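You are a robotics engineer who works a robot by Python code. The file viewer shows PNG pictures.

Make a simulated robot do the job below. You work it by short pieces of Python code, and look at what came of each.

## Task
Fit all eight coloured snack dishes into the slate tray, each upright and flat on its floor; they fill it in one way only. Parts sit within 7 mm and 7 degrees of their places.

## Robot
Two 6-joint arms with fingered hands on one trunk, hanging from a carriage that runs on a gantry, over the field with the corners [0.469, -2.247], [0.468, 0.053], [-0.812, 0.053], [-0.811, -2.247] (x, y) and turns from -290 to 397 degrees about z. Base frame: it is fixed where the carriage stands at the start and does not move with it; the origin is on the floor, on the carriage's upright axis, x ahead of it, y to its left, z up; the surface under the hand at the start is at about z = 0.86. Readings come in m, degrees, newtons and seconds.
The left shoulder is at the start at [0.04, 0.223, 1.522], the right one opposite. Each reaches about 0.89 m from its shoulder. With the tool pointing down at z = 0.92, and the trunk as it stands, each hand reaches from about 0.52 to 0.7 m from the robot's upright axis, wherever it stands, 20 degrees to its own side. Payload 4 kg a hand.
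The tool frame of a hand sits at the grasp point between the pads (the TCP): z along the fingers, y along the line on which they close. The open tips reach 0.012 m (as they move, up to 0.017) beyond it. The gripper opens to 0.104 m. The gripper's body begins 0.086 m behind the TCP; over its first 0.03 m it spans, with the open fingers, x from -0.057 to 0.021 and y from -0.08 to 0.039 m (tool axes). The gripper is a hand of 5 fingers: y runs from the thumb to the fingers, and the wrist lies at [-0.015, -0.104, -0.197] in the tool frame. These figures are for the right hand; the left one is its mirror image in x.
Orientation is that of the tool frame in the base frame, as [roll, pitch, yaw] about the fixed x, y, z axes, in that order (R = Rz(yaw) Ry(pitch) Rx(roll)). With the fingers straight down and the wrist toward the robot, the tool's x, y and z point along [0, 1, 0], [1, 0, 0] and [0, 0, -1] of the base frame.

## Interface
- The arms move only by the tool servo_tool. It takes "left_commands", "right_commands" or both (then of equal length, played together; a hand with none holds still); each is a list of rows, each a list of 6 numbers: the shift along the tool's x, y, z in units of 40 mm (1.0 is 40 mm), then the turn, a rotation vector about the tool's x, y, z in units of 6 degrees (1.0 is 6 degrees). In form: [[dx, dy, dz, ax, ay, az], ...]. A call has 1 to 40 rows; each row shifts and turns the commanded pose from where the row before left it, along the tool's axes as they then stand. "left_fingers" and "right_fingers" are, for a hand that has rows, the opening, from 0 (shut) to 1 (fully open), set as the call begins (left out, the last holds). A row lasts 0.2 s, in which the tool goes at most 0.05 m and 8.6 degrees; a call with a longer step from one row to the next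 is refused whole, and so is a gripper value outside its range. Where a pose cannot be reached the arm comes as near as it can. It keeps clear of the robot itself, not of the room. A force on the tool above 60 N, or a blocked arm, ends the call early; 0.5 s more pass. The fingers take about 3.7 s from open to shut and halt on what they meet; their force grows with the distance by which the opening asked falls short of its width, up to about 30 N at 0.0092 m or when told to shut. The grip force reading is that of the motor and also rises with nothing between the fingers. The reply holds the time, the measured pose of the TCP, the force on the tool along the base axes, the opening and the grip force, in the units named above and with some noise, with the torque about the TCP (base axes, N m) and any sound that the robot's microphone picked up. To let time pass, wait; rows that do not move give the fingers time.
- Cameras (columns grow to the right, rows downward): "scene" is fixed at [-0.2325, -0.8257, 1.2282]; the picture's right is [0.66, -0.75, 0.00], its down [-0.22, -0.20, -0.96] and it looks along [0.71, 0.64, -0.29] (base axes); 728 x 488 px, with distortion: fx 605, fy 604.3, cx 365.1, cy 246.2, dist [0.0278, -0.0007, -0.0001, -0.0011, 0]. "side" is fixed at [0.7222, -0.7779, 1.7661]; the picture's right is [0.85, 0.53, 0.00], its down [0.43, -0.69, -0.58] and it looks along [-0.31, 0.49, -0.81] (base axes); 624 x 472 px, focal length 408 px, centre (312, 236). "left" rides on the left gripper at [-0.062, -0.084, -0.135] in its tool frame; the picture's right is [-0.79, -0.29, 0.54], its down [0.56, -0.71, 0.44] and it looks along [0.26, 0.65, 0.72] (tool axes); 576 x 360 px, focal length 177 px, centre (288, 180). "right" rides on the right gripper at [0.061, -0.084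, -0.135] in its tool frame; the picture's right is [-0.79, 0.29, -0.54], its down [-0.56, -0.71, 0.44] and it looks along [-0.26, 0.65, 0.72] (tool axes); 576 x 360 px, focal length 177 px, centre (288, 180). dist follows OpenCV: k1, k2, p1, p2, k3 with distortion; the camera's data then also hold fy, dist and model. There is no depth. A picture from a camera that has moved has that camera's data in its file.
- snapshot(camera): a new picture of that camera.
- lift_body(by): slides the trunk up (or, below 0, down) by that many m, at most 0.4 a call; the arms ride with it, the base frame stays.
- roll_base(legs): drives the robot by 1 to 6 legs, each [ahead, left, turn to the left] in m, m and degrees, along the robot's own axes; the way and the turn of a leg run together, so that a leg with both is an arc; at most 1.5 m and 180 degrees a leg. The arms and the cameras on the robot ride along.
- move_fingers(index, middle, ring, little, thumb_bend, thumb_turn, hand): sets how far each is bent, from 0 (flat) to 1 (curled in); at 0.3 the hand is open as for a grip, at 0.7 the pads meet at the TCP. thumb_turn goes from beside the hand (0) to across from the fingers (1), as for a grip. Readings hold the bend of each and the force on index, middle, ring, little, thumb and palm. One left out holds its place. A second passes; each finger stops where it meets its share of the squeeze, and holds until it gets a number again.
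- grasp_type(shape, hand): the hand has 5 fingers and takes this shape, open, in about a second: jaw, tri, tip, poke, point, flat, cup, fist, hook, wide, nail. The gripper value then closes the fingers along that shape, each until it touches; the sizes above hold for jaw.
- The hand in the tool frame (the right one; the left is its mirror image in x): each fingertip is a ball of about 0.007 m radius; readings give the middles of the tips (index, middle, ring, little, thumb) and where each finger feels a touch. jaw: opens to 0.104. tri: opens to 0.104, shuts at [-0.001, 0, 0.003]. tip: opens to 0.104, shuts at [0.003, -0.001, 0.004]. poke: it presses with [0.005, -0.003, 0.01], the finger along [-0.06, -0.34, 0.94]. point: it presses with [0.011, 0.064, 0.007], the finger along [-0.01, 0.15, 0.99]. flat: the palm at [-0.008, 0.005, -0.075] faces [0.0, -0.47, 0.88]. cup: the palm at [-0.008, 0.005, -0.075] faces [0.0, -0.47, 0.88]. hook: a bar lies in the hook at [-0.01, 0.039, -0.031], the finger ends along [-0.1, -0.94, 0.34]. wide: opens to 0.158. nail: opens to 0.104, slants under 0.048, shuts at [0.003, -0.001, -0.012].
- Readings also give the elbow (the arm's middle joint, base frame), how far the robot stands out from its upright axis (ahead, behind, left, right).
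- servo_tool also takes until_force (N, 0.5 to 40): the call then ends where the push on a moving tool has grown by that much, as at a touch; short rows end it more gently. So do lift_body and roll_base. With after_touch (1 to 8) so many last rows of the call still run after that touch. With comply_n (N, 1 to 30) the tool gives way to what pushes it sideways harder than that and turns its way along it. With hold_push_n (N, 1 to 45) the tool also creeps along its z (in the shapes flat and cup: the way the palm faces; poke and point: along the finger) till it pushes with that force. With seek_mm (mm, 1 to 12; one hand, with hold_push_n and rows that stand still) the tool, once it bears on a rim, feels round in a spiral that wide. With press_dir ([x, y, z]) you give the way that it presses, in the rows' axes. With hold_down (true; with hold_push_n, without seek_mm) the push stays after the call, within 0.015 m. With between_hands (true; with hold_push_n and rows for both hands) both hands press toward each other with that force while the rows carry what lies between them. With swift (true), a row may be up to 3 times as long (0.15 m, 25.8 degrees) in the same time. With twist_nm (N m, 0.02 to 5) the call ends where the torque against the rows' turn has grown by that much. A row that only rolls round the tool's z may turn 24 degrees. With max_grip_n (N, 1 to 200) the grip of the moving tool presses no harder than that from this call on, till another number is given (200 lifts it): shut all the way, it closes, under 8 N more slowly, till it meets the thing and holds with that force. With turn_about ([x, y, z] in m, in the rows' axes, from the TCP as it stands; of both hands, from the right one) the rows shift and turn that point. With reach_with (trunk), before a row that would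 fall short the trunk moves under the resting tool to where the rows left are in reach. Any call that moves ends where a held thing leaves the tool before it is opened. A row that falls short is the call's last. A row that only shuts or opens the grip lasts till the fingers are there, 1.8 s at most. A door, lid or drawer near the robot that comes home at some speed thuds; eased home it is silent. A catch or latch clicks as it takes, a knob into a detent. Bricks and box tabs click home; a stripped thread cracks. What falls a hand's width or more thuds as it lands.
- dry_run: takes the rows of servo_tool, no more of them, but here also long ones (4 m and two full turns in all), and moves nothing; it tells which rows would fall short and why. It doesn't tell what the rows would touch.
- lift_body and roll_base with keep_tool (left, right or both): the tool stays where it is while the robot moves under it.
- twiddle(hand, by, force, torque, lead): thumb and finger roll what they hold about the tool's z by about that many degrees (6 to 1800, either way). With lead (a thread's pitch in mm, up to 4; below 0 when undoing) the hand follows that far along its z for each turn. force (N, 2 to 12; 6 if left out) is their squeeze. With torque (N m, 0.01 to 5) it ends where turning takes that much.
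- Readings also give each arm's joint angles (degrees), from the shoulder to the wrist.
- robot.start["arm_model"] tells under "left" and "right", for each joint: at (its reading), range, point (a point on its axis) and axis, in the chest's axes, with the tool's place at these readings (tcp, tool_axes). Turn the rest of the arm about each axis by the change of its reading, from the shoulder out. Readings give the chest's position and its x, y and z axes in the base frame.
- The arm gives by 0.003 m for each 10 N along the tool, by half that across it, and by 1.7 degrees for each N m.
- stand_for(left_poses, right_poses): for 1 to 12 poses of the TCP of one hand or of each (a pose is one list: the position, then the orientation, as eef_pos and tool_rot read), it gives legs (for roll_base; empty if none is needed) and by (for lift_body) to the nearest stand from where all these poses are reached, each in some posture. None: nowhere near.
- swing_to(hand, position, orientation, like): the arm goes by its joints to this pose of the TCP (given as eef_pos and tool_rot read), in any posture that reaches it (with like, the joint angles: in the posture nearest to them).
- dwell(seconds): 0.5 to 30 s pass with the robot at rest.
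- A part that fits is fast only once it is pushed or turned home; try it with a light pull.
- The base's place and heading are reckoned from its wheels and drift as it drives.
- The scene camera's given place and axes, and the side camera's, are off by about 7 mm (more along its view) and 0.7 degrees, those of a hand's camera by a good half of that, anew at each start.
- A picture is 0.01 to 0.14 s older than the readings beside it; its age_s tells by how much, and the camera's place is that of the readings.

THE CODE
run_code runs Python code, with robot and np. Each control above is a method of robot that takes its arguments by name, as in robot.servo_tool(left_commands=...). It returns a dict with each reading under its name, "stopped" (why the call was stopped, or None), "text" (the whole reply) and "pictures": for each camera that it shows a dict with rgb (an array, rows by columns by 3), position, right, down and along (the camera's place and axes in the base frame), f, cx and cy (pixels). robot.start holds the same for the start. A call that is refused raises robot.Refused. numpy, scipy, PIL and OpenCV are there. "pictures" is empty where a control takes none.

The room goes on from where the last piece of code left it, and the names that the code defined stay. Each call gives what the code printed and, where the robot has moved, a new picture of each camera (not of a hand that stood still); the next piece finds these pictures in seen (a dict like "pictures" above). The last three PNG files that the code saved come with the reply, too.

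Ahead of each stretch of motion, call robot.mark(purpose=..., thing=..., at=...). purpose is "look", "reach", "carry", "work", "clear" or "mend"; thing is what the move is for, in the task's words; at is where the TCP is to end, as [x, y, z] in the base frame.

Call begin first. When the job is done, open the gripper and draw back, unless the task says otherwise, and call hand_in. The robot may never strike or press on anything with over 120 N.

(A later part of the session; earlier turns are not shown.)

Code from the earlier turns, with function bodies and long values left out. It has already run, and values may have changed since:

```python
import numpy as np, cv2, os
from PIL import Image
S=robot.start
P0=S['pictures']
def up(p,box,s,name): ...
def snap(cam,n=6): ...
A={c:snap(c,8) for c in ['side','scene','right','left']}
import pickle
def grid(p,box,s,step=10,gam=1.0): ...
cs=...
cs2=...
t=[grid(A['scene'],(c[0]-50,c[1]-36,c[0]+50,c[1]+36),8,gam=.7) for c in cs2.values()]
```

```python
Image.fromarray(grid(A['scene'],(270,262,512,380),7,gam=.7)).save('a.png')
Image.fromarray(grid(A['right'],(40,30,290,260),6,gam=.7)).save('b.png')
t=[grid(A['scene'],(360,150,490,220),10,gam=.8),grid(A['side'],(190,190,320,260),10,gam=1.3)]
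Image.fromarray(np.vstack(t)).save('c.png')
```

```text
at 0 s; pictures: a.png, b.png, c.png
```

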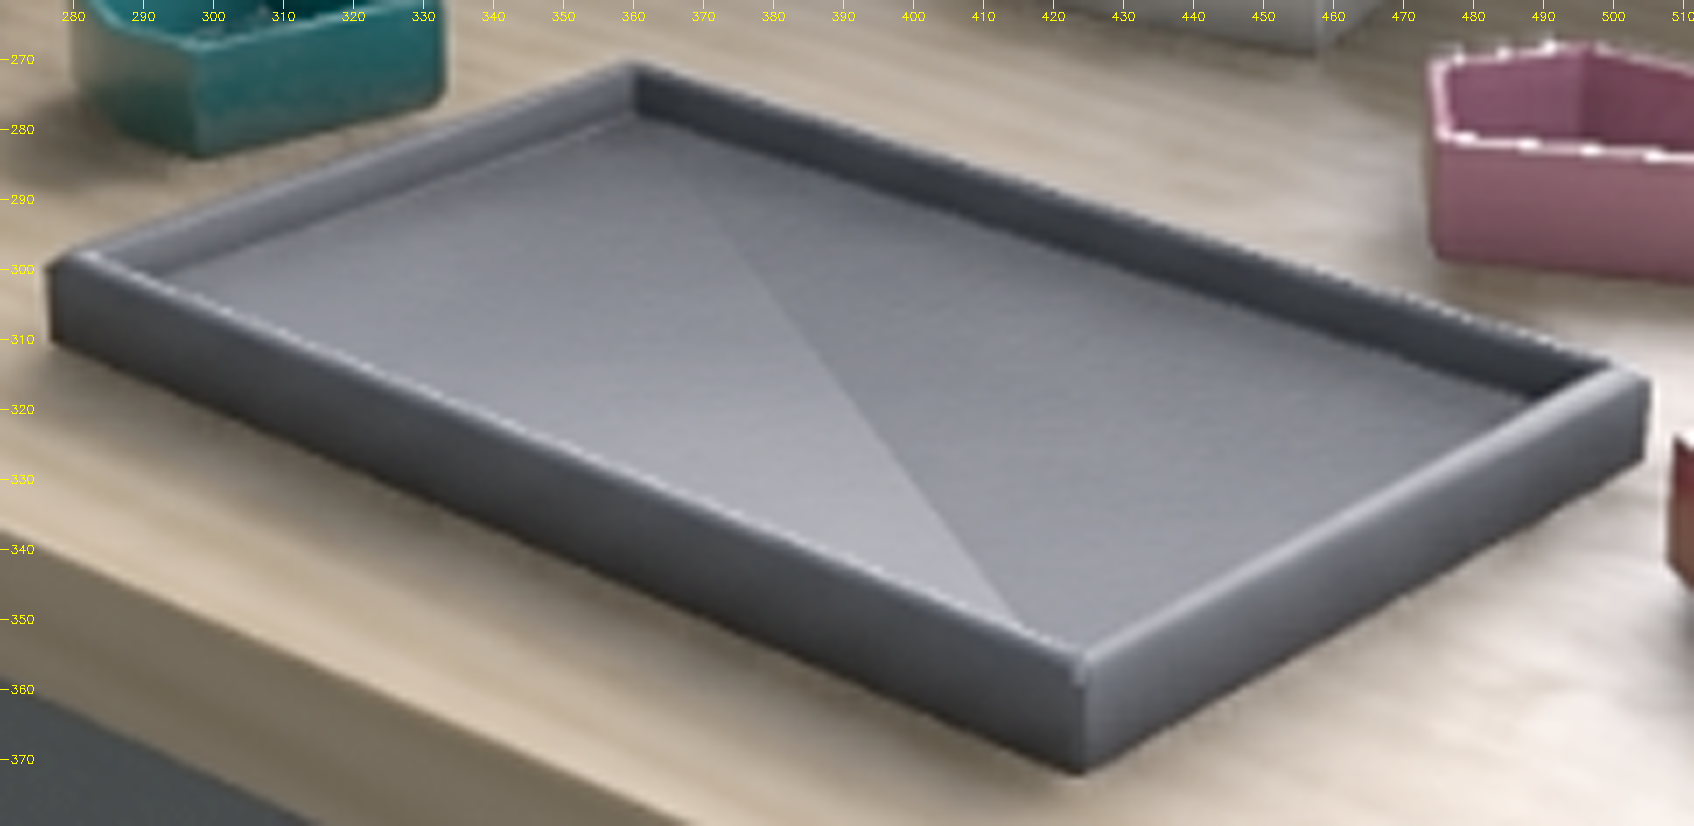

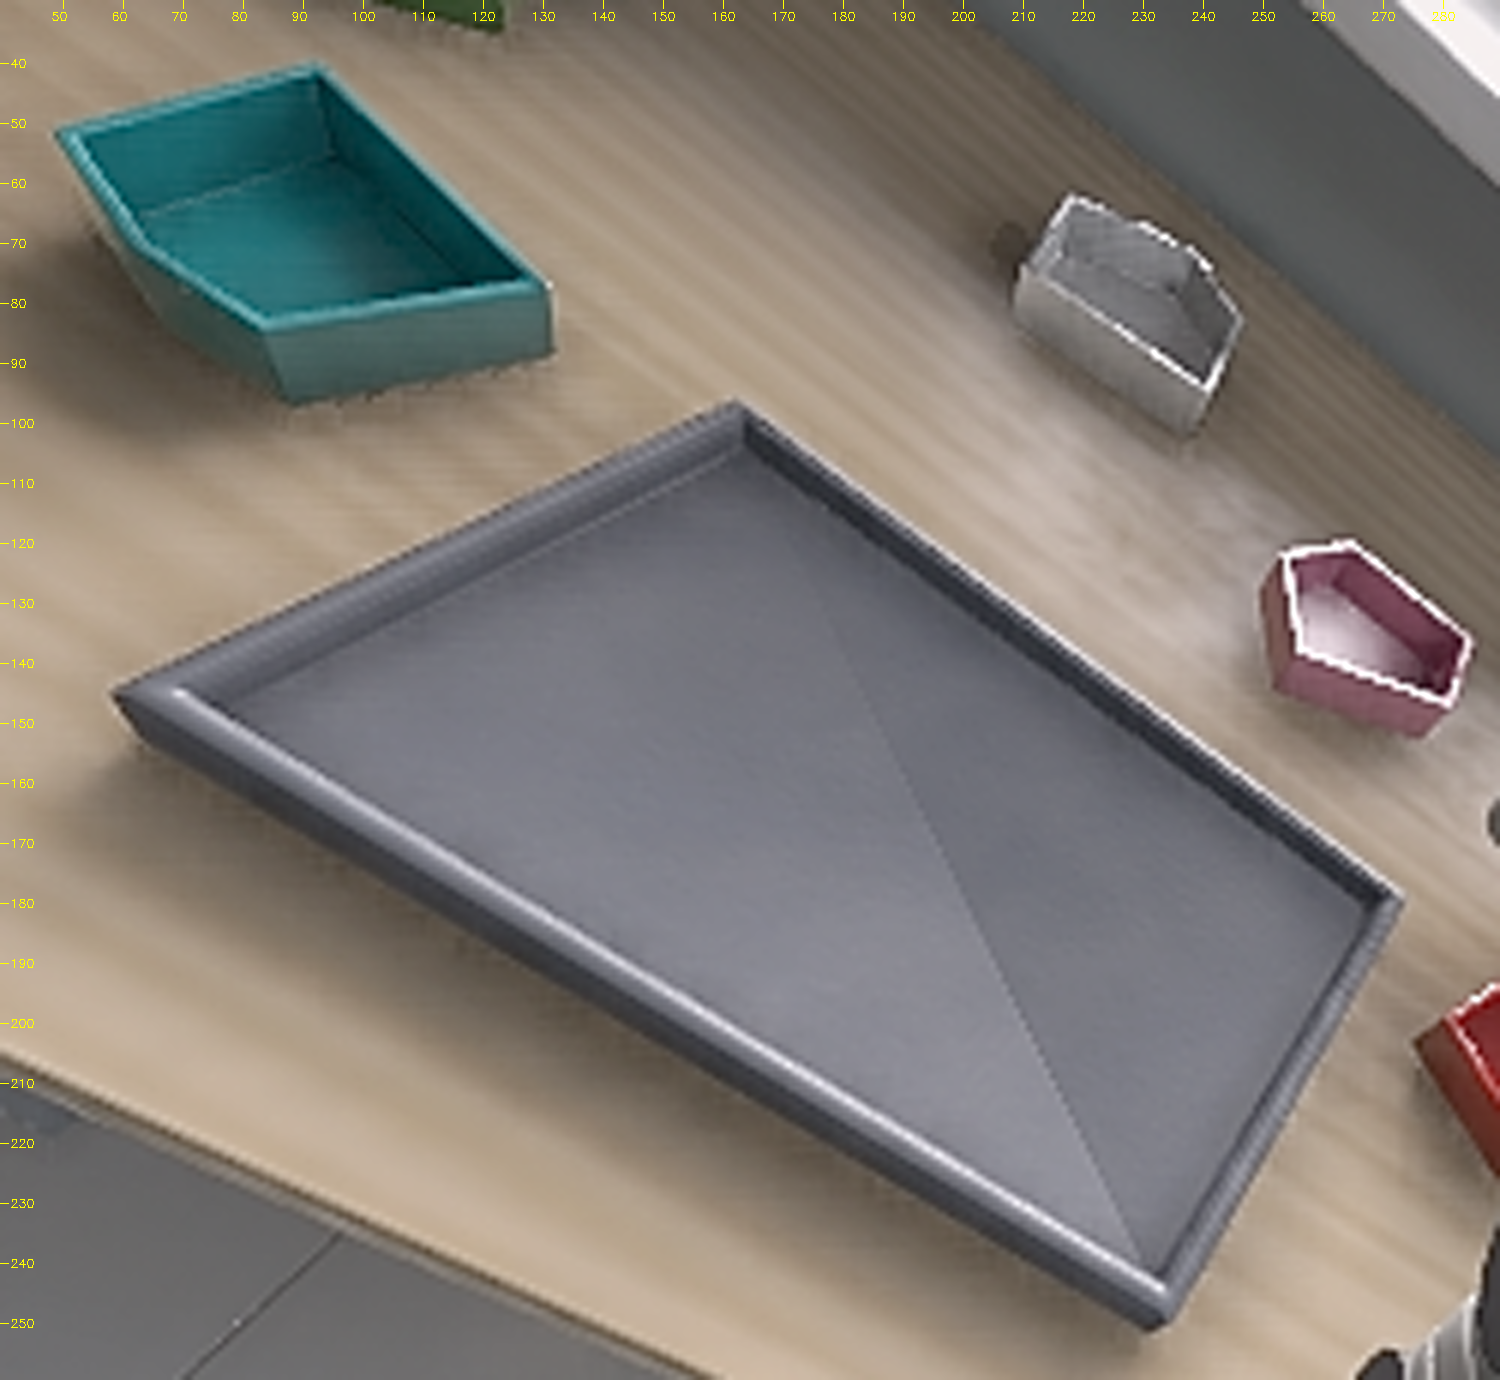

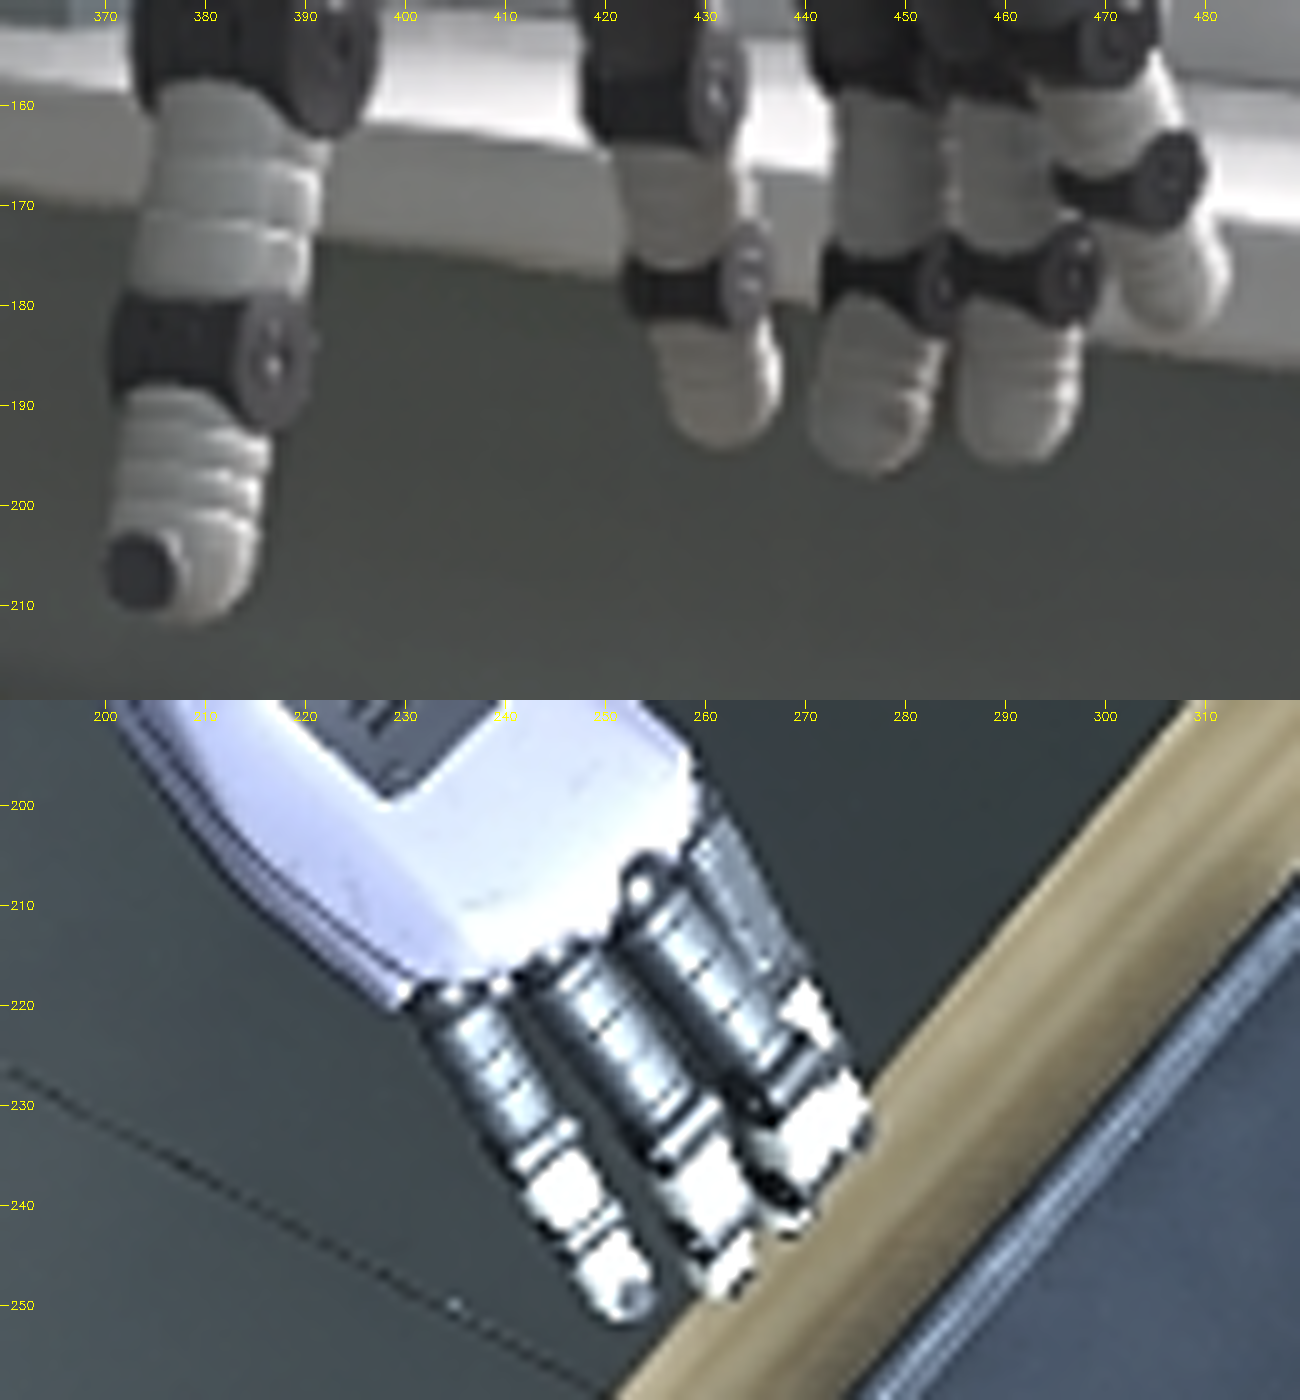

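```python
from scipy.spatial.transform import Rotation as Ro
from scipy.optimize import least_squares
def Rof(rpy): return Ro.from_euler('xyz',rpy,degrees=True).as_matrix()
def camR(p): 
    R=np.array([p['right'],p['down'],p['along']]).T
    u,_,v=np.linalg.svd(R); return u@v
def corr(p,d):
    q=dict(p); R=camR(p); R2=R@Ro.from_rotvec(d[3:6]).as_matrix()
    q['position']=p['position']+R@d[:3]; q['right'],q['down'],q['along']=R2.T
    return q
def proj(p,X):
    X=np.atleast_2d(X)-p['position']
    z=X@p['along']; x=X@p['right']/z; y=X@p['down']/z
    if 'dist' in p:
        k1,k2,p1,p2,k3=p['dist']; r2=x*x+y*y; g=1+k1*r2+k2*r2*r2
        x,y=x*g+2*p1*x*y+p2*(r2+2*x*x), y*g+p1*(r2+2*y*y)+2*p2*x*y
    return np.c_[p['f']*x+p['cx'],p.get('fy',p['f'])*y+p['cy']]
def back(p,uv,z):
    uv=np.atleast_2d(uv).astype(float)
    K=np.array([[p['f'],0,p['cx']],[0,p.get('fy',p['f']),p['cy']],[0,0,1]])
    n=cv2.undistortPoints(uv[:,None,:],K,np.array(p.get('dist',np.zeros(5)),float))[:,0]
    d=n[:,:1]*p['right']+n[:,1:]*p['down']+p['along']
    return p['position']+d*((z-p['position'][2])/d[:,2])[:,None]
obs=[]
def add(cam,name,org,s,off,top,bot={},lvl='top'):
    for i,q in enumerate(top):
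        if q is not None: obs.append((cam,name,i,lvl,np.array(org)+(np.array(q)-off)/s))
    for i,q in bot.items(): obs.append((cam,name,i,'bot',np.array(org)+(np.array(q)-off)/s))
add('side','yellow',(355,135),10,(0,0),[(335,150),(468,355),(416,420),(180,267)],{2:(402,487),3:(172,325)})
add('side','teal',(353,172),10,(640,0),[(914,158),(1173,255),(962,440),(756,297),(800,232)],{2:(950,500),3:(750,353)})
add('side','green',(421,168),10,(0,640),[(330,818),(490,922),(540,1030),(203,1007),(128,890)],{2:(515,1092),3:(182,1067),4:(108,950)})
add('side','grey',(413,249),10,(640,640),[(842,745),(1128,815),(1184,1047),(1030,1135),(755,1045)],{3:(1010,1175),4:(732,1095)})
add('side','pink',(349,290),10,(0,0),[(162,108),(397,100),(514,253),(362,507),(145,420)],{3:(347,550),4:(138,465)})
add('side','red',(260,308),10,(640,0),[(992,113),(1190,458),(897,485),(725,252)],{1:(1185,495),2:(903,527)})
add('side','orange',(187,322),10,(0,640),[(252,725),(515,903),(252,1148),(112,1112)],{1:(527,945),2:(280,1182)})
add('side','blue',(357,358),10,(640,640),[(897,757),(1240,897),(1175,1145),(722,1142),(697,985)])
add('scene','yellow',(188,223),8,(0,0),[(168,212),(550,192),(630,217),(275,290)],{3:(277,407),2:(632,338)})
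add('scene','teal',(257,231),8,(800,0),[(982,226),(1212,148),(1412,245),(1132,305),(1030,280)],{3:(1135,430),2:(1413,360)})
add('scene','green',(276,202),8,(0,576),[(243,800),(425,770),(560,772),(445,860),(280,868)],{3:(447,965),4:(280,975)})
add('scene','grey',(393,217),8,(800,576),[(985,826),(1093,752),(1340,760),(1424,808),(1325,880)],{4:(1323,997),0:(987,935)})
add('scene','pink',(454,249),8,(0,0),[(172,265),(162,175),(340,152),(643,226),(556,298)],{4:(550,437),0:(172,400)})
add('scene','red',(493,303),8,(800,0),[(930,168),(1380,95),(1482,247),(1160,333)],{3:(1155,495),0:(922,320),2:(1468,405)})
add('scene','orange',(537,368),8,(0,576),[(42,798),(300,600),(770,800),(764,928)],{0:(30,985),3:(742,1130)})
add('scene','blue',(554,254),8,(800,576),[(976,800),(1072,700),(1322,737),(1430,893),(1265,895)],{4:(1255,1037),3:(1410,1038),0:(972,935)})
add('side','tray',(250,195),10,(0,0),[(732,88),(1324,392),None,(62,860)],{2:(705,1295),1:(1320,428),3:(72,897)})
add('scene','tray',(270,262),7,(0,0),[(45,268),None,(1650,380),(1082,683)],{0:(50,342),3:(1080,778),2:(1645,460)})
add('right','tray',(40,30),6,(0,0),[(110,694),(737,398),(1407,900),(1170,1322)],{0:(143,742),3:(1152,1335)})
add('right','teal',(40,30),6,(0,0),[(52,130),(320,60),(552,285),(264,334),(130,252)],{3:(288,405),2:(553,352)})
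add('right','grey',(40,30),6,(0,0),[(1017,270),(1070,192),(1200,250),(1245,320),(1210,395)],{4:(1192,437),0:(1013,312)})
add('right','pink',(40,30),6,(0,0),[(1295,650),(1280,550),(1352,538),(1474,640),(1452,710)],{0:(1280,695),4:(1422,738)})
names=list(cs.keys())+['tray']
nv={n:max(o[2] for o in obs if o[1]==n)+1 for n in names}
tips=np.array(S['right_eef_pos'])+np.array(S['right_fingertips'])@Rof(S['right_tool_rot']).T
anch=[('scene',tips[i],np.array([360,150])+np.array(q)/10) for i,q in enumerate([(722,390),(868,412),(1017,405),(1175,280),(182,550)])]
anch+=[('side',tips[3],np.array([190,190])+np.array([618,590])/10),('side',tips[2],np.array([190,190])+np.array([722,568])/10)]
for c,X,uv in anch: print(c,proj(A[c],X)[0]-uv)
idx={};x0=[0]*18+[.86,.89,.875]
for n in names:
    for i in range(nv[n]):
        o=[o for o in obs if o[1]==n and o[2]==i][0]
        idx[n,i]=len(x0); x0+=list(back(A[o[0]],o[4],.88)[0,:2])
cams=['side','scene','right']
def res(x):
    C={c:corr(A[c],x[6*k:6*k+6]) for k,c in enumerate(cams)}
    r=[]
    for c,n,i,l,uv in obs:
        z=x[18] if l=='bot' else (x[20] if n=='tray' else x[19])
        r+=list((proj(C[c],[*x[idx[n,i]:idx[n,i]+2],z])[0]-uv)/(.5 if l=='top' or n=='tray' else 1.))
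    for c,X,uv in anch: r+=list((proj(C[c],X)[0]-uv)/1.)
    for k,c in enumerate(cams):
        f=.55 if c=='right' else 1
        r+=list(x[6*k:6*k+3]/np.array([.004,.004,.007])/f)+list(x[6*k+3:6*k+6]/np.radians(.45)/f)
    return np.array(r)
sol=least_squares(res,np.array(x0,float),x_scale=.001,loss='soft_l1');x=sol.x
np.set_printoptions(precision=4,suppress=True,linewidth=160)
print(x[:18].reshape(3,6),x[18:21],np.sqrt(np.mean(sol.fun**2)))
POLY={n:np.array([x[idx[n,i]:idx[n,i]+2] for i in range(nv[n])]) for n in names}
def desc(P):
    e=np.roll(P,-1,0)-P; L=np.linalg.norm(e,axis=1); a=np.degrees(np.arctan2(e[:,1],e[:,0]))
    ang=180-np.abs((a-np.roll(a,1)+180)%360-180)
    return L*1000,ang,a
def area(P): return .5*np.sum(P[:,0]*np.roll(P[:,1],-1)-P[:,1]*np.roll(P[:,0],-1))
for n in names:
    L,an,a=desc(POLY[n]); print(n,POLY[n].mean(0),L.round(1),an.round(1),area(POLY[n])*1e6)
print(POLY['tray'],desc(POLY['tray'])[2])
DC={c:x[6*k:6*k+6].copy() for k,c in enumerate(cams)}
rr=sol.fun[:2*len(obs)].reshape(-1,2)
for o,q in zip(obs,rr):
    if np.abs(q).max()>1.6: print(o[:4],q)
print(sol.fun[2*len(obs):])
```

```text
scene [  1.54819908 -10.04396253]
scene [ 1.1393837  -9.25396896]
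scene [ 1.44502931 -9.19932876]
scene [ 1.14080143 -9.32999631]
scene [  1.97815154 -10.38893955]
side [ 0.75442267 -4.87853535]
side [ 0.21334487 -4.53837035]
[[ 0.0009 -0.0054  0.0016  0.0021 -0.      0.0099]
 [ 0.002  -0.0056 -0.0011  0.0095 -0.0019  0.0112]
 [-0.0006  0.0009  0.0048 -0.0048 -0.0033 -0.0004]] [0.8593 0.889  0.8767] 0.5837375145426801
yellow [0.4502 0.1116] [93.  32.7 91.4 73.1] [ 65.4 126.6  79.5  88.5] -4559.914020396356
teal [ 0.4876 -0.0269] [78.4 93.6 74.5 31.4 42.4] [119.6  72.8  90.8 106.7 150.1] -6494.552822855551
green [0.6629 0.0877] [56.1 38.4 92.8 44.  68.8] [108.2 146.5  75.2 114.8  95.3] -5556.656359203465
grey [ 0.7416 -0.1785] [71.7 63.9 46.1 66.9 91.6] [ 95.5 107.3 117.9 132.7  86.7] -7721.606553263892
pink [ 0.6441 -0.3529] [56.5 45.  74.3 51.3 77.6] [ 99.9 117.4 115.6 100.4 106.7] -6222.739574247737
red [ 0.497  -0.5076] [92.2 64.3 68.5 68.4] [ 90.2  67.5 120.1  82.2] -5059.241304649825
orange [ 0.3729 -0.6207] [76.1 72.4 32.9 89.3] [ 67.8  81.  118.9  92.4] -4188.616643623646
blue [ 0.7296 -0.4968] [75.1 51.8 92.2 30.8 66. ] [111.5  90.7 112.5  96.3 128.9] -6307.5432903597075
tray [ 0.4379 -0.2734] [192.4 303.7 190.4 302. ] [90.3 89.3 90.2 90.2] -57978.58572254038
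[[ 0.3491 -0.1184]
 [ 0.5414 -0.1259]
 [ 0.5256 -0.4293]
 [ 0.3354 -0.4201]] [ -2.2529 -92.9727 177.2391  87.4053]
('side', 'teal', 4, 'top') [-0.2011 -2.416 ]
('side', 'grey', 3, 'top') [ 0.9215 -2.1028]
('scene', 'tray', 3, 'bot') [ 0.037  -2.0314]
('scene', 'tray', 2, 'bot') [ 0.3167 -1.6017]
('right', 'grey', 0, 'top') [ 0.9694 -1.6089]
[ 0.2789 -0.5034 -0.1495  0.1924  0.0857  0.165  -0.4725  0.061   0.8003  0.316   0.2721 -0.6234 -0.2508 -0.4709  0.2314 -1.3609  0.2239  0.271  -0.0015
  1.2574  0.5002 -1.3956 -0.1546  1.2064 -0.2406  1.4289 -0.2668  0.4307  1.2466 -1.1027 -0.7613 -0.093 ]
at 0 s; pictures: none, as the robot has not moved
```

```python
def R2(a): return np.array([[np.cos(a),-np.sin(a)],[np.sin(a),np.cos(a)]])
def normals(P):
    e=np.roll(P,-1,0)-P; e=e/np.linalg.norm(e,axis=1)[:,None]
    n=np.c_[e[:,1],-e[:,0]]*np.sign(area(P)); return n,(n*P).sum(1)
def offset(P,d):
    n,c=normals(P); c=c+d
    return np.array([np.linalg.solve(np.array([n[i-1],n[i]]),[c[i-1],c[i]]) for i in range(len(P))])
def sep(P,Q):
    n,c=normals(P); a=((Q@n.T).min(0)-c).max()
    n,c=normals(Q); b=((P@n.T).min(0)-c).max()
    return max(a,b)
def cent(P):
    Q=np.roll(P,-1,0); w=P[:,0]*Q[:,1]-P[:,1]*Q[:,0]; return ((P+Q)*w[:,None]).sum(0)/(3*w.sum())
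D=names[:8]
G={n:offset((POLY[n]-cent(POLY[n]))*1000,1.5) for n in D}
print(sum(-area(g) for g in G.values()))
W,H=174.5,286
rect=np.array([[0,0],[W,0],[W,H],[0,H]],float)
sols=[]
import time;t0=time.time()
def dfs(pl):
    if time.time()-t0>100: return
    if len(pl)==8: sols.append(dict(pl)); return
    m=np.ones((int(H),int(W)),np.uint8)
    for P in pl.values(): cv2.fillConvexPoly(m,np.round(P).astype(np.int32),0)
    m=cv2.erode(np.pad(m,1),cv2.getStructuringElement(cv2.MORPH_ELLIPSE,(19,19)))[1:-1,1:-1]
    ys,xs=np.nonzero(m)
    if len(ys)==0: return
    k=np.argmin(ys+.3*xs); t=np.array([xs[k],ys[k]])
    E=[(rect[(i+1)%4],rect[i]) for i in range(4)]
    V=[v for v in rect]
    for P in pl.values():
        E+=[(P[(i+1)%len(P)],P[i]) for i in range(len(P))]; V+=list(P)
    V=np.array(V)
    for n in D:
        if n in pl: continue
        g=G[n]; got=[]
        for a,b in E:
            u=(b-a)/np.linalg.norm(b-a); nn=np.array([u[1],-u[0]])
            if not 0<(t-a)@nn<25: continue
            s=(V-a)@u; on=(np.abs((V-a)@nn)<5)&(s>-5)&(s<np.linalg.norm(b-a)+5)
            for i in range(len(g)):
                e=g[(i+1)%len(g)]-g[i]; th=np.arctan2(u[1],u[0])-np.arctan2(e[1],e[0]); gr=g@R2(th).T
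                for ss in s[on]:
                    for j in (i,(i+1)%len(g)):
                        Q=gr-gr[j]+a+ss*u
                        out=max(-Q.min(),Q[:,0].max()-W,Q[:,1].max()-H)
                        if out>6: continue
                        nq,cq=normals(Q)
                        if (nq@t-cq).max()>0: continue
                        pen=max([out]+[-sep(P,Q) for P in pl.values()])
                        if pen>6: continue
                        got.append((pen,Q))
        got.sort(key=lambda z:z[0]); kept=[]
        for pen,Q in got:
            if any(np.abs(Q-K).max()<7 for K in kept): continue
            kept.append(Q); dfs({**pl,n:Q})
dfs({}); print(len(sols),time.time()-t0)
COL={'yellow':(220,200,30),'teal':(20,150,160),'green':(30,130,40),'grey':(190,190,190),'pink':(220,120,170),'red':(200,30,30),'orange':(240,130,30),'blue':(40,70,200)}
def draw(s):
    im=np.full((620,400,3),60,np.uint8); f=lambda P:np.round(np.c_[20+2*P[:,0],600-2*P[:,1]]).astype(np.int32)
    cv2.polylines(im,[f(rect)],True,(255,255,255))
    for n,P in s.items():
        cv2.fillPoly(im,[f(offset(P,-1.5))],COL[n])
        for i,q in enumerate(f(offset(P,-8))): cv2.putText(im,str(i),tuple(int(v) for v in q+[-4,4]),0,.45,(0,0,0),1)
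    return im
if sols: Image.fromarray(np.hstack([draw(s) for s in sols[:4]])).save('a.png')
```

```text
49835.40434822186
1 37.04968500137329
at 0 s; pictures: a.png
```

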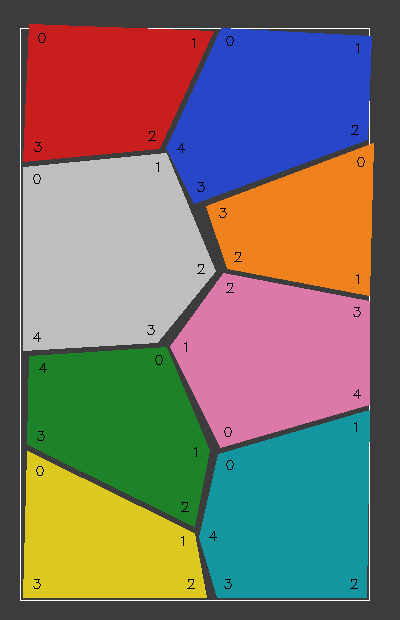

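```python
# tiling model (mm, origin at the tray's centre)
CELL={'yellow':['l1','v1','b','c0'],'teal':['v2','r1','c1','b','v1'],'green':['v3','v2','v1','l1','l2'],'grey':['l3','v6','v5','v4','v3','l2'],
'pink':['v2','v3','v4','r2','r1'],'red':['c3','t','v6','l3'],'orange':['r3','r2','v4','v5'],'blue':['t','c2','r3','v5','v6']}
def tiles(t):
    w,h=t[0]/2,t[1]/2
    V={'c0':(-w,-h),'c1':(w,-h),'c2':(w,h),'c3':(-w,h),'b':(t[2],-h),'t':(t[3],h),'r1':(w,t[4]),'r2':(w,t[5]),'r3':(w,t[6]),'l1':(-w,t[7]),'l2':(-w,t[8]),'l3':(-w,t[9])}
    for i in range(6): V['v%d'%(i+1)]=t[10+2*i:12+2*i]
    return {n:offset(np.array([V[k] for k in c],float),-t[22])/1000 for n,c in CELL.items()}
t0_=np.array([174,286,8,11,-48,8,85,-67,-20,75, 1,-109,10,-69,-14,-16,14,21,2,54,-15,81,1.5])
T=tiles(t0_)
vmap=lambda n,i:([0,1,3,4,5][i] if n=='grey' else i)
def rigid(P,Q):
    a,b=P-P.mean(0),Q-Q.mean(0); th=np.arctan2((a[:,0]*b[:,1]-a[:,1]*b[:,0]).sum(),(a*b).sum()); return th,Q.mean(0)-R2(th)@P.mean(0)
CEN={n:cent(T[n]).round(3) for n in D}
y0=list(x[:21])+list(t0_/1000)
for n in D:
    th,tt=rigid(T[n][[vmap(n,i) for i in range(nv[n])]]-CEN[n],POLY[n]); y0+=[*tt,th]
y0+=[.4379,-.2734,np.radians(-2.65),.1915,.303]
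def unpack(y):
    T=tiles(y[21:44]*1000); P={}
    for k,n in enumerate(D):
        q=y[44+3*k:47+3*k]; P[n]=(T[n]-CEN[n])@R2(q[2]).T+q[:2]
    q=y[68:]; P['tray']=np.array([[-1,1],[1,1],[1,-1],[-1,-1]])*q[3:5]/2@R2(q[2]).T+q[:2]
    return P
def res2(y):
    C={c:corr(A[c],y[6*k:6*k+6]) for k,c in enumerate(cams)}; P=unpack(y); r=[]
    for c,n,i,l,uv in obs:
        z=y[18] if l=='bot' else (y[20] if n=='tray' else y[19])
        r+=list((proj(C[c],[*P[n][vmap(n,i)],z])[0]-uv)/(.5 if l=='top' or n=='tray' else 1.))
    for c,X,uv in anch: r+=list((proj(C[c],X)[0]-uv)/1.)
    for k,c in enumerate(cams):
        f=.55 if c=='right' else 1
        r+=list(y[6*k:6*k+3]/np.array([.004,.004,.007])/f)+list(y[6*k+3:6*k+6]/np.radians(.45)/f)
    return np.array(r)
s2=least_squares(res2,np.array(y0),x_scale=.001,loss='soft_l1');y=s2.x
print(np.sqrt(np.mean(s2.fun**2)),y[18:21],y[21:44]*1000,y[68:],np.degrees(y[70]))
for k,n in enumerate(D): print(n,y[44+3*k:46+3*k],np.degrees(y[46+3*k]-y[70]).round(1),CEN[n])
DC={c:y[6*k:6*k+6].copy() for k,c in enumerate(cams)}
C0={c:corr(A[c],DC[c]) for c in cams}
def tri(vs):
    M=np.zeros((3,3));b=np.zeros(3)
    for p,uv in vs:
        d=back(p,uv,0)[0]-p['position']; d/=np.linalg.norm(d); Q=np.eye(3)-np.outer(d,d); M+=Q;b+=Q@p['position']
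    return np.linalg.solve(M,b)
print('sill corner',tri([(C0['side'],(543,163)),(C0['scene'],(343,156)),(A['left'],(385,38))]))
print('table back',back(C0['side'],[(531,189)],.859),back(C0['scene'],[(336,215),(728,281)],.859),'front',back(C0['side'],[(363,126),(146,390)],.859))
print('sign',back(C0['side'],[(495,127),(555,146)],.859),back(C0['scene'],[(220,216),(136,195)],.859),tri([(C0['side'],(578,74)),(C0['scene'],(258,110))]))
print(os.cpu_count())
```

```text
0.6536520177825665 [0.8592 0.889  0.8767] [ 173.4015  287.4132    8.5744    9.4821  -46.8019    7.378    88.501   -69.3062  -23.0656   72.1567   -0.0389 -110.8637    9.3492  -69.3507  -16.2976
  -16.8646   11.9392   20.4701    0.2861   52.5421  -15.9031   81.0939    1.6401] [ 0.4375 -0.2737 -0.0472  0.1911  0.3027] -2.7060722570138576
yellow [0.4444 0.114 ] -12.0 [-0.047 -0.115]
teal [ 0.4967 -0.0279] -10.4 [ 0.048 -0.101]
green [0.6594 0.0866] 52.5 [-0.038 -0.056]
grey [ 0.7371 -0.1766] 9.9 [-0.042  0.03 ]
pink [ 0.6429 -0.3568] -79.5 [ 0.039 -0.022]
red [ 0.4975 -0.5063] -26.7 [-0.045  0.112]
orange [ 0.3721 -0.6152] 90.5 [0.052 0.043]
blue [ 0.7329 -0.4945] 11.3 [0.038 0.104]
sill corner [0.8224 0.1793 1.0264]
table back [[0.8418 0.2633 0.859 ]] [[ 0.8751  0.261   0.859 ]
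 [ 0.9547 -0.63    0.859 ]] front [[ 0.2834  0.2616  0.859 ]
 [ 0.2821 -0.7545  0.859 ]]
sign [[0.6668 0.4855 0.859 ]
 [0.8603 0.4924 0.859 ]] [[0.6747 0.4912 0.859 ]
 [0.6745 0.9221 0.859 ]] [0.8066 0.4652 1.1204]
2
at 0 s; pictures: none, as the robot has not moved
```

```python
AM=S['arm_model']
def rv(a,t):
    a=np.array(a,float); a/=np.linalg.norm(a); K=np.array([[0,-a[2],a[1]],[a[2],0,-a[0]],[-a[1],a[0],0]])
    return np.eye(3)+np.sin(t)*K+(1-np.cos(t))*K@K
def fk(h,q,pts=False):
    m=AM[h]; R=np.eye(3); t=np.zeros(3); J=[]
    for i in range(7):
        p=np.array(m['point'][i]); J.append((R@p+t,R@np.array(m['axis'][i])))
        if i==2: continue
        Ri=rv(m['axis'][i],np.radians(q[i]-m['at'][i])); t=R@(p-Ri@p)+t; R=R@Ri
    Rt=np.array(m['tool_axes']).T
    return R@np.array(m['tcp'])+t,R@Rt,J
JI=[0,1,3,4,5,6]
def ik(h,p,R,q0=None,base=(0,0,0,1.522),it=60):
    m=AM[h]; Rb=Rof([0,0,base[2]]); p=Rb.T@(np.array(p)-[base[0],base[1],base[3]]); R=Rb.T@R
    q=np.array(m['at'] if q0 is None else q0,float); lo,hi=np.array(m['range']).T
    for k in range(it):
        pp,RR,J=fk(h,q); e=np.r_[p-pp,.3*Ro.from_matrix(R@RR.T).as_rotvec()]
        if np.linalg.norm(e)<2e-4: break
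        Jm=np.array([np.r_[np.cross(J[i][1],pp-J[i][0]),.3*J[i][1]] for i in JI]).T
        d=np.linalg.solve(Jm.T@Jm+1e-4*np.eye(6),Jm.T@e); d*=min(1,.4/np.abs(d).max())
        q[JI]+=np.degrees(d); q=np.clip(q,lo,hi)
    return q,np.linalg.norm(e),np.minimum(q-lo,hi-q)[JI].min()
def Rpsi(psi): return Rof([180,0,90+psi])
def wall(n,i,pose):
    P=(tiles(y[21:44]*1000)[n]-CEN[n])@R2(pose[2]).T+pose[:2]; return (P[i]+P[(i+1)%len(P)])/2,np.degrees(np.arctan2(*normals(P)[0][i][::-1]))
PICK={n:y[44+3*k:47+3*k].copy() for k,n in enumerate(D)}
TR=y[68:71].copy()
def goal(n): return np.r_[R2(TR[2])@CEN[n]+TR[:2],TR[2]]
SIDEW={'yellow':3,'green':3,'grey':5,'red':3,'teal':1,'pink':3,'orange':0,'blue':1}
for n in D: print(n,wall(n,SIDEW[n],PICK[n]),wall(n,SIDEW[n],goal(n)))
def rng(h,p,base):
    s=''
    q0=ik(h,p,Rpsi(base[2]),AM['left']['at'],base)[0]
    out={}
    for sg in (1,-1):
        q=q0
        for a in range(0,136,15):
            q1,e,mg=ik(h,p,Rpsi(sg*a),q,base,25); out[sg*a]=('#' if mg>8 else '+') if e<1e-3 else '.'
            if e<1e-3:q=q1
    return ''.join(out[a]+('|' if a in(-15,0) else '') for a in range(-135,136,15))
for base in [(0,0,0,1.522),(0,0,0,1.40)]:
    print(base)
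    for n in D:
        a=np.r_[wall(n,SIDEW[n],PICK[n])[0],.885]; b=np.r_[wall(n,SIDEW[n],goal(n))[0],.89]
        print('%7s'%n,'R',rng('right',a,base),rng('right',b,base),' L',rng('left',a,base),rng('left',b,base))
```

```text
yellow (array([0.4096, 0.1314]), np.float64(165.29669339733314)) (array([ 0.3475, -0.3766]), np.float64(177.29392774298614))
teal (array([ 0.534, -0.031]), np.float64(-13.09484529603826)) (array([ 0.518 , -0.3732]), np.float64(-2.7060722570138194))
green (array([0.6217, 0.0568]), np.float64(-130.24059190429153)) (array([ 0.3503, -0.3161]), np.float64(177.29392774298617))
grey (array([ 0.6951, -0.1872]), np.float64(-172.78969831530196)) (array([ 0.3537, -0.245 ]), np.float64(177.29392774298614))
pink (array([ 0.6513, -0.4021]), np.float64(-82.23425620950505)) (array([ 0.5215, -0.2975]), np.float64(-2.706072257013898))
red (array([ 0.4607, -0.4901]), np.float64(150.60834068225876)) (array([ 0.3576, -0.1618]), np.float64(177.2939277429861))
orange (array([ 0.3687, -0.582 ]), np.float64(87.76838002196021)) (array([ 0.5247, -0.2301]), np.float64(-2.706072257013829))
blue (array([ 0.7776, -0.4758]), np.float64(8.639855683736958)) (array([ 0.5279, -0.162 ]), np.float64(-2.7060722570138367))
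(0, 0, 0, 1.522)
 yellow R .........|.|......... #########|#|#########  L ########+|+|++.....++ .........|.|.........
   teal R .........|+|+++##.... ..+######|#|####.....  L .....++..|.|......... .........|.|.........
  green R .........|.|......... #########|#|########+  L .........|.|......... .........|.|.........
   grey R .........|.|......... ##+++####|#|########+  L .........|.|......... .........|.|.........
   pink R .........|.|......... ...######|#|#####....  L .........|.|......... .........|.|.........
    red R ..#######|#|###...... ++.....++|+|#########  L .........|.|......... .........|.|.........
 orange R #########|#|##....... ...######|#|#####....  L .........|.|......... .........|.|.........
   blue R .........|.|......... ....++++#|#|#####....  L .........|.|......... .........|.|.........
(0, 0, 0, 1.4)
 yellow R .........|.|......... .+#######|#|#######+.  L ..+####+.|.|......... .........|.|.........
   teal R .........|.|..++++#+. #########|#|#######..  L ..++.....|.|......... .........|.|.........
  green R .........|.|...+..... .+#######|#|#######..  L ....###++|+|......... .........|.|.........
   grey R .......##|#|##....... .+++..++#|#|######+..  L .........|.|......... .........|.|.........
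   pink R .....####|#|##....... #########|#|#######+#  L .........|.|......... .........|.|.........
    red R #########|#|######... .........|.|+#####+..  L .........|.|......... .........|.|.........
 orange R #########|#|######... +#+++++##|#|#######++  L .........|.|......... .........|.|.........
   blue R .........|.|......... ++++...++|+|#########  L .........|.|......... .........|.|.........
at 0 s; pictures: none, as the robot has not moved
```

```python
def skew(a): return np.array([[0,-a[2],a[1]],[a[2],0,-a[0]],[-a[1],a[0],0]])
def fkb(h,q):
    m=AM[h]; N=len(q); R=np.tile(np.eye(3),(N,1,1)); t=np.zeros((N,3)); P=[];Z=[]
    for i in JI:
        p=np.array(m['point'][i]); a=np.array(m['axis'][i]); a/=np.linalg.norm(a); K=skew(a)
        pw=R@p+t; P.append(pw); Z.append(R@a); th=np.radians(q[:,i]-m['at'][i])[:,None,None]
        R=R@(np.eye(3)+np.sin(th)*K+(1-np.cos(th))*(K@K)); t=pw-R@p
    return R@np.array(m['tcp'])+t,R@np.array(m['tool_axes']).T,np.stack(P,1),np.stack(Z,1)
def ikb(h,p,psi,it=22):
    # p in chest frame, psi deg
    N=len(p); lo,hi=np.array(AM[h]['range']).T.copy(); hi=hi.copy(); hi[5]=-5
    psi=(psi+180)%360-180
    q=np.tile([0,25,0,90,20,-55,0.],(N,1)); p0=fkb(h,q[:1]); ps0=np.degrees(np.arctan2(p0[1][0,1,1],p0[1][0,0,1])); p0=p0[0]
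    for k in range(it):
        f=min(1,(k+1)/10); pt=p0+(p-p0)*f; a=np.radians(ps0+(psi-ps0)*f); c,s=np.cos(a),np.sin(a); o=0*a
        R=np.stack([np.c_[-s,c,o],np.c_[c,s,o],np.c_[o,o,o-1]],2)
        pp,RR,P,Z=fkb(h,q)
        e=np.c_[pt-pp,.15*np.cross(RR,R,axis=1).sum(2)]
        if k==it-1: break
        J=np.concatenate([np.cross(Z,pp[:,None]-P),.3*Z],2)
        d=np.linalg.solve(J@J.transpose(0,2,1)+1e-4*np.eye(6),J@e[...,None])[...,0]
        d*=np.minimum(1,.5/np.abs(d).max(1))[:,None]
        q[:,JI]+=np.degrees(d); q=np.clip(q,lo,hi)
    mg=np.minimum(q-lo,hi-q); mg[:,3]=np.minimum(mg[:,3],q[:,3]-25)
    mg=mg[:,JI].min(1); mg[(np.linalg.norm(e,axis=1)>1e-3)|((RR*R).sum((1,2))<2.9)]=-99
    return q,mg,P
TT=tiles(y[21:44]*1000)
def nb(n,i):
    c=CELL[n]; a,b=c[i],c[(i+1)%len(c)]
    for m,d in CELL.items():
        if m!=n and a in d and b in d: return m
    return 'rim'
OPT=[]
for n in D:
    for i,L in enumerate(desc(TT[n])[0]):
        if L<40: continue
        for fl in (0,180):
            a,pa=wall(n,i,PICK[n]); b,pb=wall(n,i,goal(n))
            OPT.append((n,i,fl,nb(n,i),np.r_[a,.885],pa+fl,np.r_[b,.892],pb+fl))
print(len(OPT))
def evalbase(b,opts):
    Rb=Rof([0,0,b[2]]); p=np.array([o[4] for o in opts]+[o[6] for o in opts]); ps=np.array([o[5] for o in opts]+[o[7] for o in opts])-b[2]
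    p=(p-[b[0],b[1],b[3]])@Rb
    return {h:ikb(h,p,ps)[1].reshape(2,-1).min(0) for h in('left','right')}
import itertools
t0=time.time(); RES={}
for b in itertools.product([.05,.12,.19,.26],[.05,-.05,-.15,-.25,-.35,-.45],[-30,-15,0,15,30],[1.35,1.43,1.52]):
    RES[b]=evalbase(b,OPT)
print(time.time()-t0)
def score(r,rimonly):
    return [max(max(r['left'][k],r['right'][k]) for k,o in enumerate(OPT) if o[0]==n and (o[3]=='rim' or not rimonly)) for n in D]
for ro in (True,False):
    L=sorted(RES,key=lambda b:-np.minimum(np.maximum(score(RES[b],ro),-10),15).sum())
    for b in L[:10]: print(ro,b,np.round(score(RES[b],ro)))
```

```text
62
7.8170695304870605
True (0.12, -0.05, 30, 1.52) [-99.  23.   7.  12.  27.  25.  19.   9.]
True (0.05, 0.05, 30, 1.52) [ 19.  16.   7.  12.  14.  17.   8. -99.]
True (0.05, -0.05, 30, 1.52) [  7.  30.  14.  20.  24.  31.   5. -99.]
True (0.19, -0.45, -30, 1.52) [ 14.  19.   7.   9.  21.   5. -99.  16.]
True (0.05, -0.45, -30, 1.43) [ 21.  25.   8.  10.  31.   0. -99.  21.]
True (0.05, -0.45, -30, 1.52) [  0.  34.  15.  18.  31.  24.   3. -99.]
True (0.19, -0.05, 30, 1.52) [-99.  12.   1.   6.  19.  11.  15.  14.]
True (0.19, 0.05, 30, 1.52) [ 4. 16.  2.  0. 11. 14.  3. 13.]
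True (0.12, -0.45, -30, 1.52) [-99.  29.  11.  10.  27.  14. -99.  22.]
True (0.05, -0.15, 30, 1.52) [-99.  17.  11.   8.  25.  20.  20. -99.]
False (0.05, 0.05, 15, 1.43) [ 2. 33. 15. 17. 40. 27. 18. 16.]
False (0.12, 0.05, 30, 1.52) [12. 30. 11. 23. 32. 22.  8.  9.]
False (0.05, -0.05, 30, 1.52) [ 7. 30. 14. 20. 26. 31.  5. 14.]
False (0.12, 0.05, 15, 1.52) [ 2. 29. 12. 14. 28. 16. 20.  7.]
False (0.05, -0.35, -30, 1.43) [ 15.  23.  19.  21.  21.  14. -99.  12.]
False (0.05, -0.45, -30, 1.52) [ 4. 34. 15. 18. 31. 24.  3. 10.]
False (0.19, 0.05, 30, 1.52) [ 4. 16.  8. 15. 21. 14.  3. 15.]
False (0.19, 0.05, 15, 1.52) [-99.  26.  11.  23.  24.  27.  18.  13.]
False (0.12, -0.35, -30, 1.52) [ 14.  23.  23.  25.  18.  13. -99.  10.]
False (0.12, 0.05, 15, 1.43) [-99.  28.  10.  25.  33.  20.  15.  11.]
at 0 s; pictures: none, as the robot has not moved
```

```python
t0=time.time(); RES={}
for b in itertools.product([0,.05,.1,.15,.2,.25],[.05,0,-.05,-.1,-.15,-.2,-.3,-.35,-.4,-.45,-.5],[-15,0,15,30,45,60],[1.40,1.46,1.522]):
    RES[b]=evalbase(b,OPT)
print(time.time()-t0)
wr=lambda a:(a+180)%360-180
def best(b,h,n,ro=False,lim=95):
    c=[(RES[b][h][k],k) for k,o in enumerate(OPT) if o[0]==n and (o[3]=='rim' or not ro) and max(abs(wr(o[5]-b[2])),abs(wr(o[7]-b[2])))<lim]
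    return max(c) if c else (-99,0)
for grp,h in [(['pink','orange','red','blue','grey'],'right'),(['green','teal','yellow'],'right'),(['green','teal','yellow'],'left'),(['green','teal','yellow','grey'],'left')]:
  for ro in (True,False):
    print(grp,h,ro)
    L=sorted(RES,key=lambda b:-min(best(b,h,n,ro)[0] for n in grp))
    for b in L[:4]:
        print('  ',b,[(n,int(m),OPT[k][1],OPT[k][3],int(wr(OPT[k][5])),int(wr(OPT[k][7]))) for n in grp for m,k in [best(b,h,n,ro)]])
```

```text
26.423750400543213
['pink', 'orange', 'red', 'blue', 'grey'] right True
   (0.2, 0.05, 0, 1.4) [('pink', 21, 3, 'rim', -82, -2), ('orange', 19, 0, 'rim', 87, -2), ('red', 11, 0, 'rim', 60, 87), ('blue', 4, 1, 'rim', 8, -2), ('grey', 5, 5, 'rim', 7, -2)]
   (0.25, 0.05, 0, 1.46) [('pink', 28, 3, 'rim', -82, -2), ('orange', 24, 0, 'rim', 87, -2), ('red', 18, 0, 'rim', 60, 87), ('blue', 7, 1, 'rim', 8, -2), ('grey', 3, 5, 'rim', 7, -2)]
   (0.25, 0, 0, 1.522) [('pink', 26, 3, 'rim', -82, -2), ('orange', 14, 0, 'rim', 87, -2), ('red', 14, 0, 'rim', 60, 87), ('blue', 2, 1, 'rim', 8, -2), ('grey', 10, 5, 'rim', 7, -2)]
   (0.2, 0.05, 0, 1.46) [('pink', 32, 3, 'rim', -82, -2), ('orange', 20, 0, 'rim', 87, -2), ('red', 22, 0, 'rim', 60, 87), ('blue', -5, 1, 'rim', 8, -2), ('grey', 10, 5, 'rim', 7, -2)]
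['pink', 'orange', 'red', 'blue', 'grey'] right False
   (0.15, -0.05, 30, 1.522) [('pink', 23, 2, 'orange', -2, 77), ('orange', 20, 0, 'rim', 87, -2), ('red', 19, 0, 'rim', 60, 87), ('blue', 17, 1, 'rim', 8, -2), ('grey', 22, 0, 'red', 104, 94)]
   (0, -0.05, 30, 1.46) [('pink', 33, 2, 'orange', -2, 77), ('orange', 22, 0, 'rim', 87, -2), ('red', 31, 0, 'rim', 60, 87), ('blue', 16, 4, 'red', -13, -24), ('grey', 21, 5, 'rim', 7, -2)]
   (0, 0, 30, 1.4) [('pink', 19, 2, 'orange', -2, 77), ('orange', 14, 0, 'rim', 87, -2), ('red', 14, 2, 'grey', 67, 94), ('blue', 24, 4, 'red', -13, -24), ('grey', 20, 3, 'pink', -29, -39)]
   (0.1, 0, 15, 1.4) [('pink', 35, 4, 'teal', 24, 103), ('orange', 14, 0, 'rim', 87, -2), ('red', 15, 0, 'rim', 60, 87), ('blue', 14, 1, 'rim', 8, -2), ('grey', 21, 3, 'pink', -29, -39)]
['green', 'teal', 'yellow'] right True
   (0, 0, 30, 1.522) [('green', 15, 3, 'rim', 49, -2), ('teal', 20, 2, 'rim', 76, 87), ('yellow', 16, 2, 'rim', 75, 87)]
   (0, -0.15, 45, 1.522) [('green', 16, 3, 'rim', 49, -2), ('teal', 24, 2, 'rim', 76, 87), ('yellow', 11, 2, 'rim', 75, 87)]
   (0, -0.05, 30, 1.522) [('green', 19, 3, 'rim', 49, -2), ('teal', 32, 2, 'rim', 76, 87), ('yellow', 11, 2, 'rim', 75, 87)]
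   (0, -0.1, 45, 1.522) [('green', 11, 3, 'rim', 49, -2), ('teal', 24, 2, 'rim', 76, 87), ('yellow', 10, 2, 'rim', 75, 87)]
['green', 'teal', 'yellow'] right False
   (0, 0, 30, 1.522) [('green', 15, 3, 'rim', 49, -2), ('teal', 31, 0, 'pink', 93, 103), ('yellow', 16, 2, 'rim', 75, 87)]
   (0, -0.15, 45, 1.522) [('green', 16, 3, 'rim', 49, -2), ('teal', 29, 0, 'pink', 93, 103), ('yellow', 11, 2, 'rim', 75, 87)]
   (0, -0.05, 30, 1.522) [('green', 19, 3, 'rim', 49, -2), ('teal', 32, 2, 'rim', 76, 87), ('yellow', 11, 2, 'rim', 75, 87)]
   (0, 0.05, 30, 1.522) [('green', 11, 3, 'rim', 49, -2), ('teal', 21, 0, 'pink', 93, 103), ('yellow', 22, 2, 'rim', 75, 87)]
['green', 'teal', 'yellow'] left True
   (0.15, -0.5, -15, 1.46) [('green', 6, 3, 'rim', 49, -2), ('teal', 22, 2, 'rim', -103, -92), ('yellow', 16, 2, 'rim', -104, -92)]
   (0.1, -0.5, -15, 1.4) [('green', 4, 3, 'rim', 49, -2), ('teal', 18, 2, 'rim', -103, -92), ('yellow', 15, 2, 'rim', -104, -92)]
   (0, -0.5, -15, 1.46) [('green', 4, 3, 'rim', 49, -2), ('teal', 17, 1, 'rim', -13, -2), ('yellow', 4, 3, 'rim', -14, -2)]
   (0.2, -0.5, -15, 1.46) [('green', 2, 3, 'rim', 49, -2), ('teal', 18, 2, 'rim', -103, -92), ('yellow', 12, 2, 'rim', -104, -92)]
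['green', 'teal', 'yellow'] left False
   (0.2, -0.5, -15, 1.46) [('green', 16, 4, 'grey', -35, -87), ('teal', 22, 0, 'pink', -86, -76), ('yellow', 12, 2, 'rim', -104, -92)]
   (0.05, -0.45, -15, 1.4) [('green', 14, 4, 'grey', -35, -87), ('teal', 29, 0, 'pink', -86, -76), ('yellow', 11, 2, 'rim', -104, -92)]
   (0.1, -0.45, -15, 1.46) [('green', 10, 4, 'grey', -35, -87), ('teal', 29, 0, 'pink', -86, -76), ('yellow', 9, 2, 'rim', -104, -92)]
   (0.15, -0.5, -15, 1.4) [('green', 9, 4, 'grey', -35, -87), ('teal', 17, 2, 'rim', -103, -92), ('yellow', 11, 2, 'rim', -104, -92)]
['green', 'teal', 'yellow', 'grey'] left True
   (0.15, -0.5, -15, 1.46) [('green', 6, 3, 'rim', 49, -2), ('teal', 22, 2, 'rim', -103, -92), ('yellow', 16, 2, 'rim', -104, -92), ('grey', 7, 5, 'rim', 7, -2)]
   (0.1, -0.5, -15, 1.4) [('green', 4, 3, 'rim', 49, -2), ('teal', 18, 2, 'rim', -103, -92), ('yellow', 15, 2, 'rim', -104, -92), ('grey', 10, 5, 'rim', 7, -2)]
   (0, -0.5, -15, 1.46) [('green', 4, 3, 'rim', 49, -2), ('teal', 17, 1, 'rim', -13, -2), ('yellow', 4, 3, 'rim', -14, -2), ('grey', 20, 5, 'rim', 7, -2)]
   (0.1, -0.5, -15, 1.522) [('green', 13, 3, 'rim', 49, -2), ('teal', 24, 2, 'rim', -103, -92), ('yellow', 2, 3, 'rim', -14, -2), ('grey', 17, 5, 'rim', 7, -2)]
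['green', 'teal', 'yellow', 'grey'] left False
   (0.2, -0.5, -15, 1.46) [('green', 16, 4, 'grey', -35, -87), ('teal', 22, 0, 'pink', -86, -76), ('yellow', 12, 2, 'rim', -104, -92), ('grey', 16, 4, 'green', -77, -87)]
   (0.05, -0.45, -15, 1.4) [('green', 14, 4, 'grey', -35, -87), ('teal', 29, 0, 'pink', -86, -76), ('yellow', 11, 2, 'rim', -104, -92), ('grey', 18, 3, 'pink', -29, -39)]
   (0.1, -0.45, -15, 1.46) [('green', 10, 4, 'grey', -35, -87), ('teal', 29, 0, 'pink', -86, -76), ('yellow', 9, 2, 'rim', -104, -92), ('grey', 24, 3, 'pink', -29, -39)]
   (0.15, -0.5, -15, 1.4) [('green', 9, 4, 'grey', -35, -87), ('teal', 17, 2, 'rim', -103, -92), ('yellow', 11, 2, 'rim', -104, -92), ('grey', 11, 3, 'pink', -29, -39)]
at 0 s; pictures: none, as the robot has not moved
```

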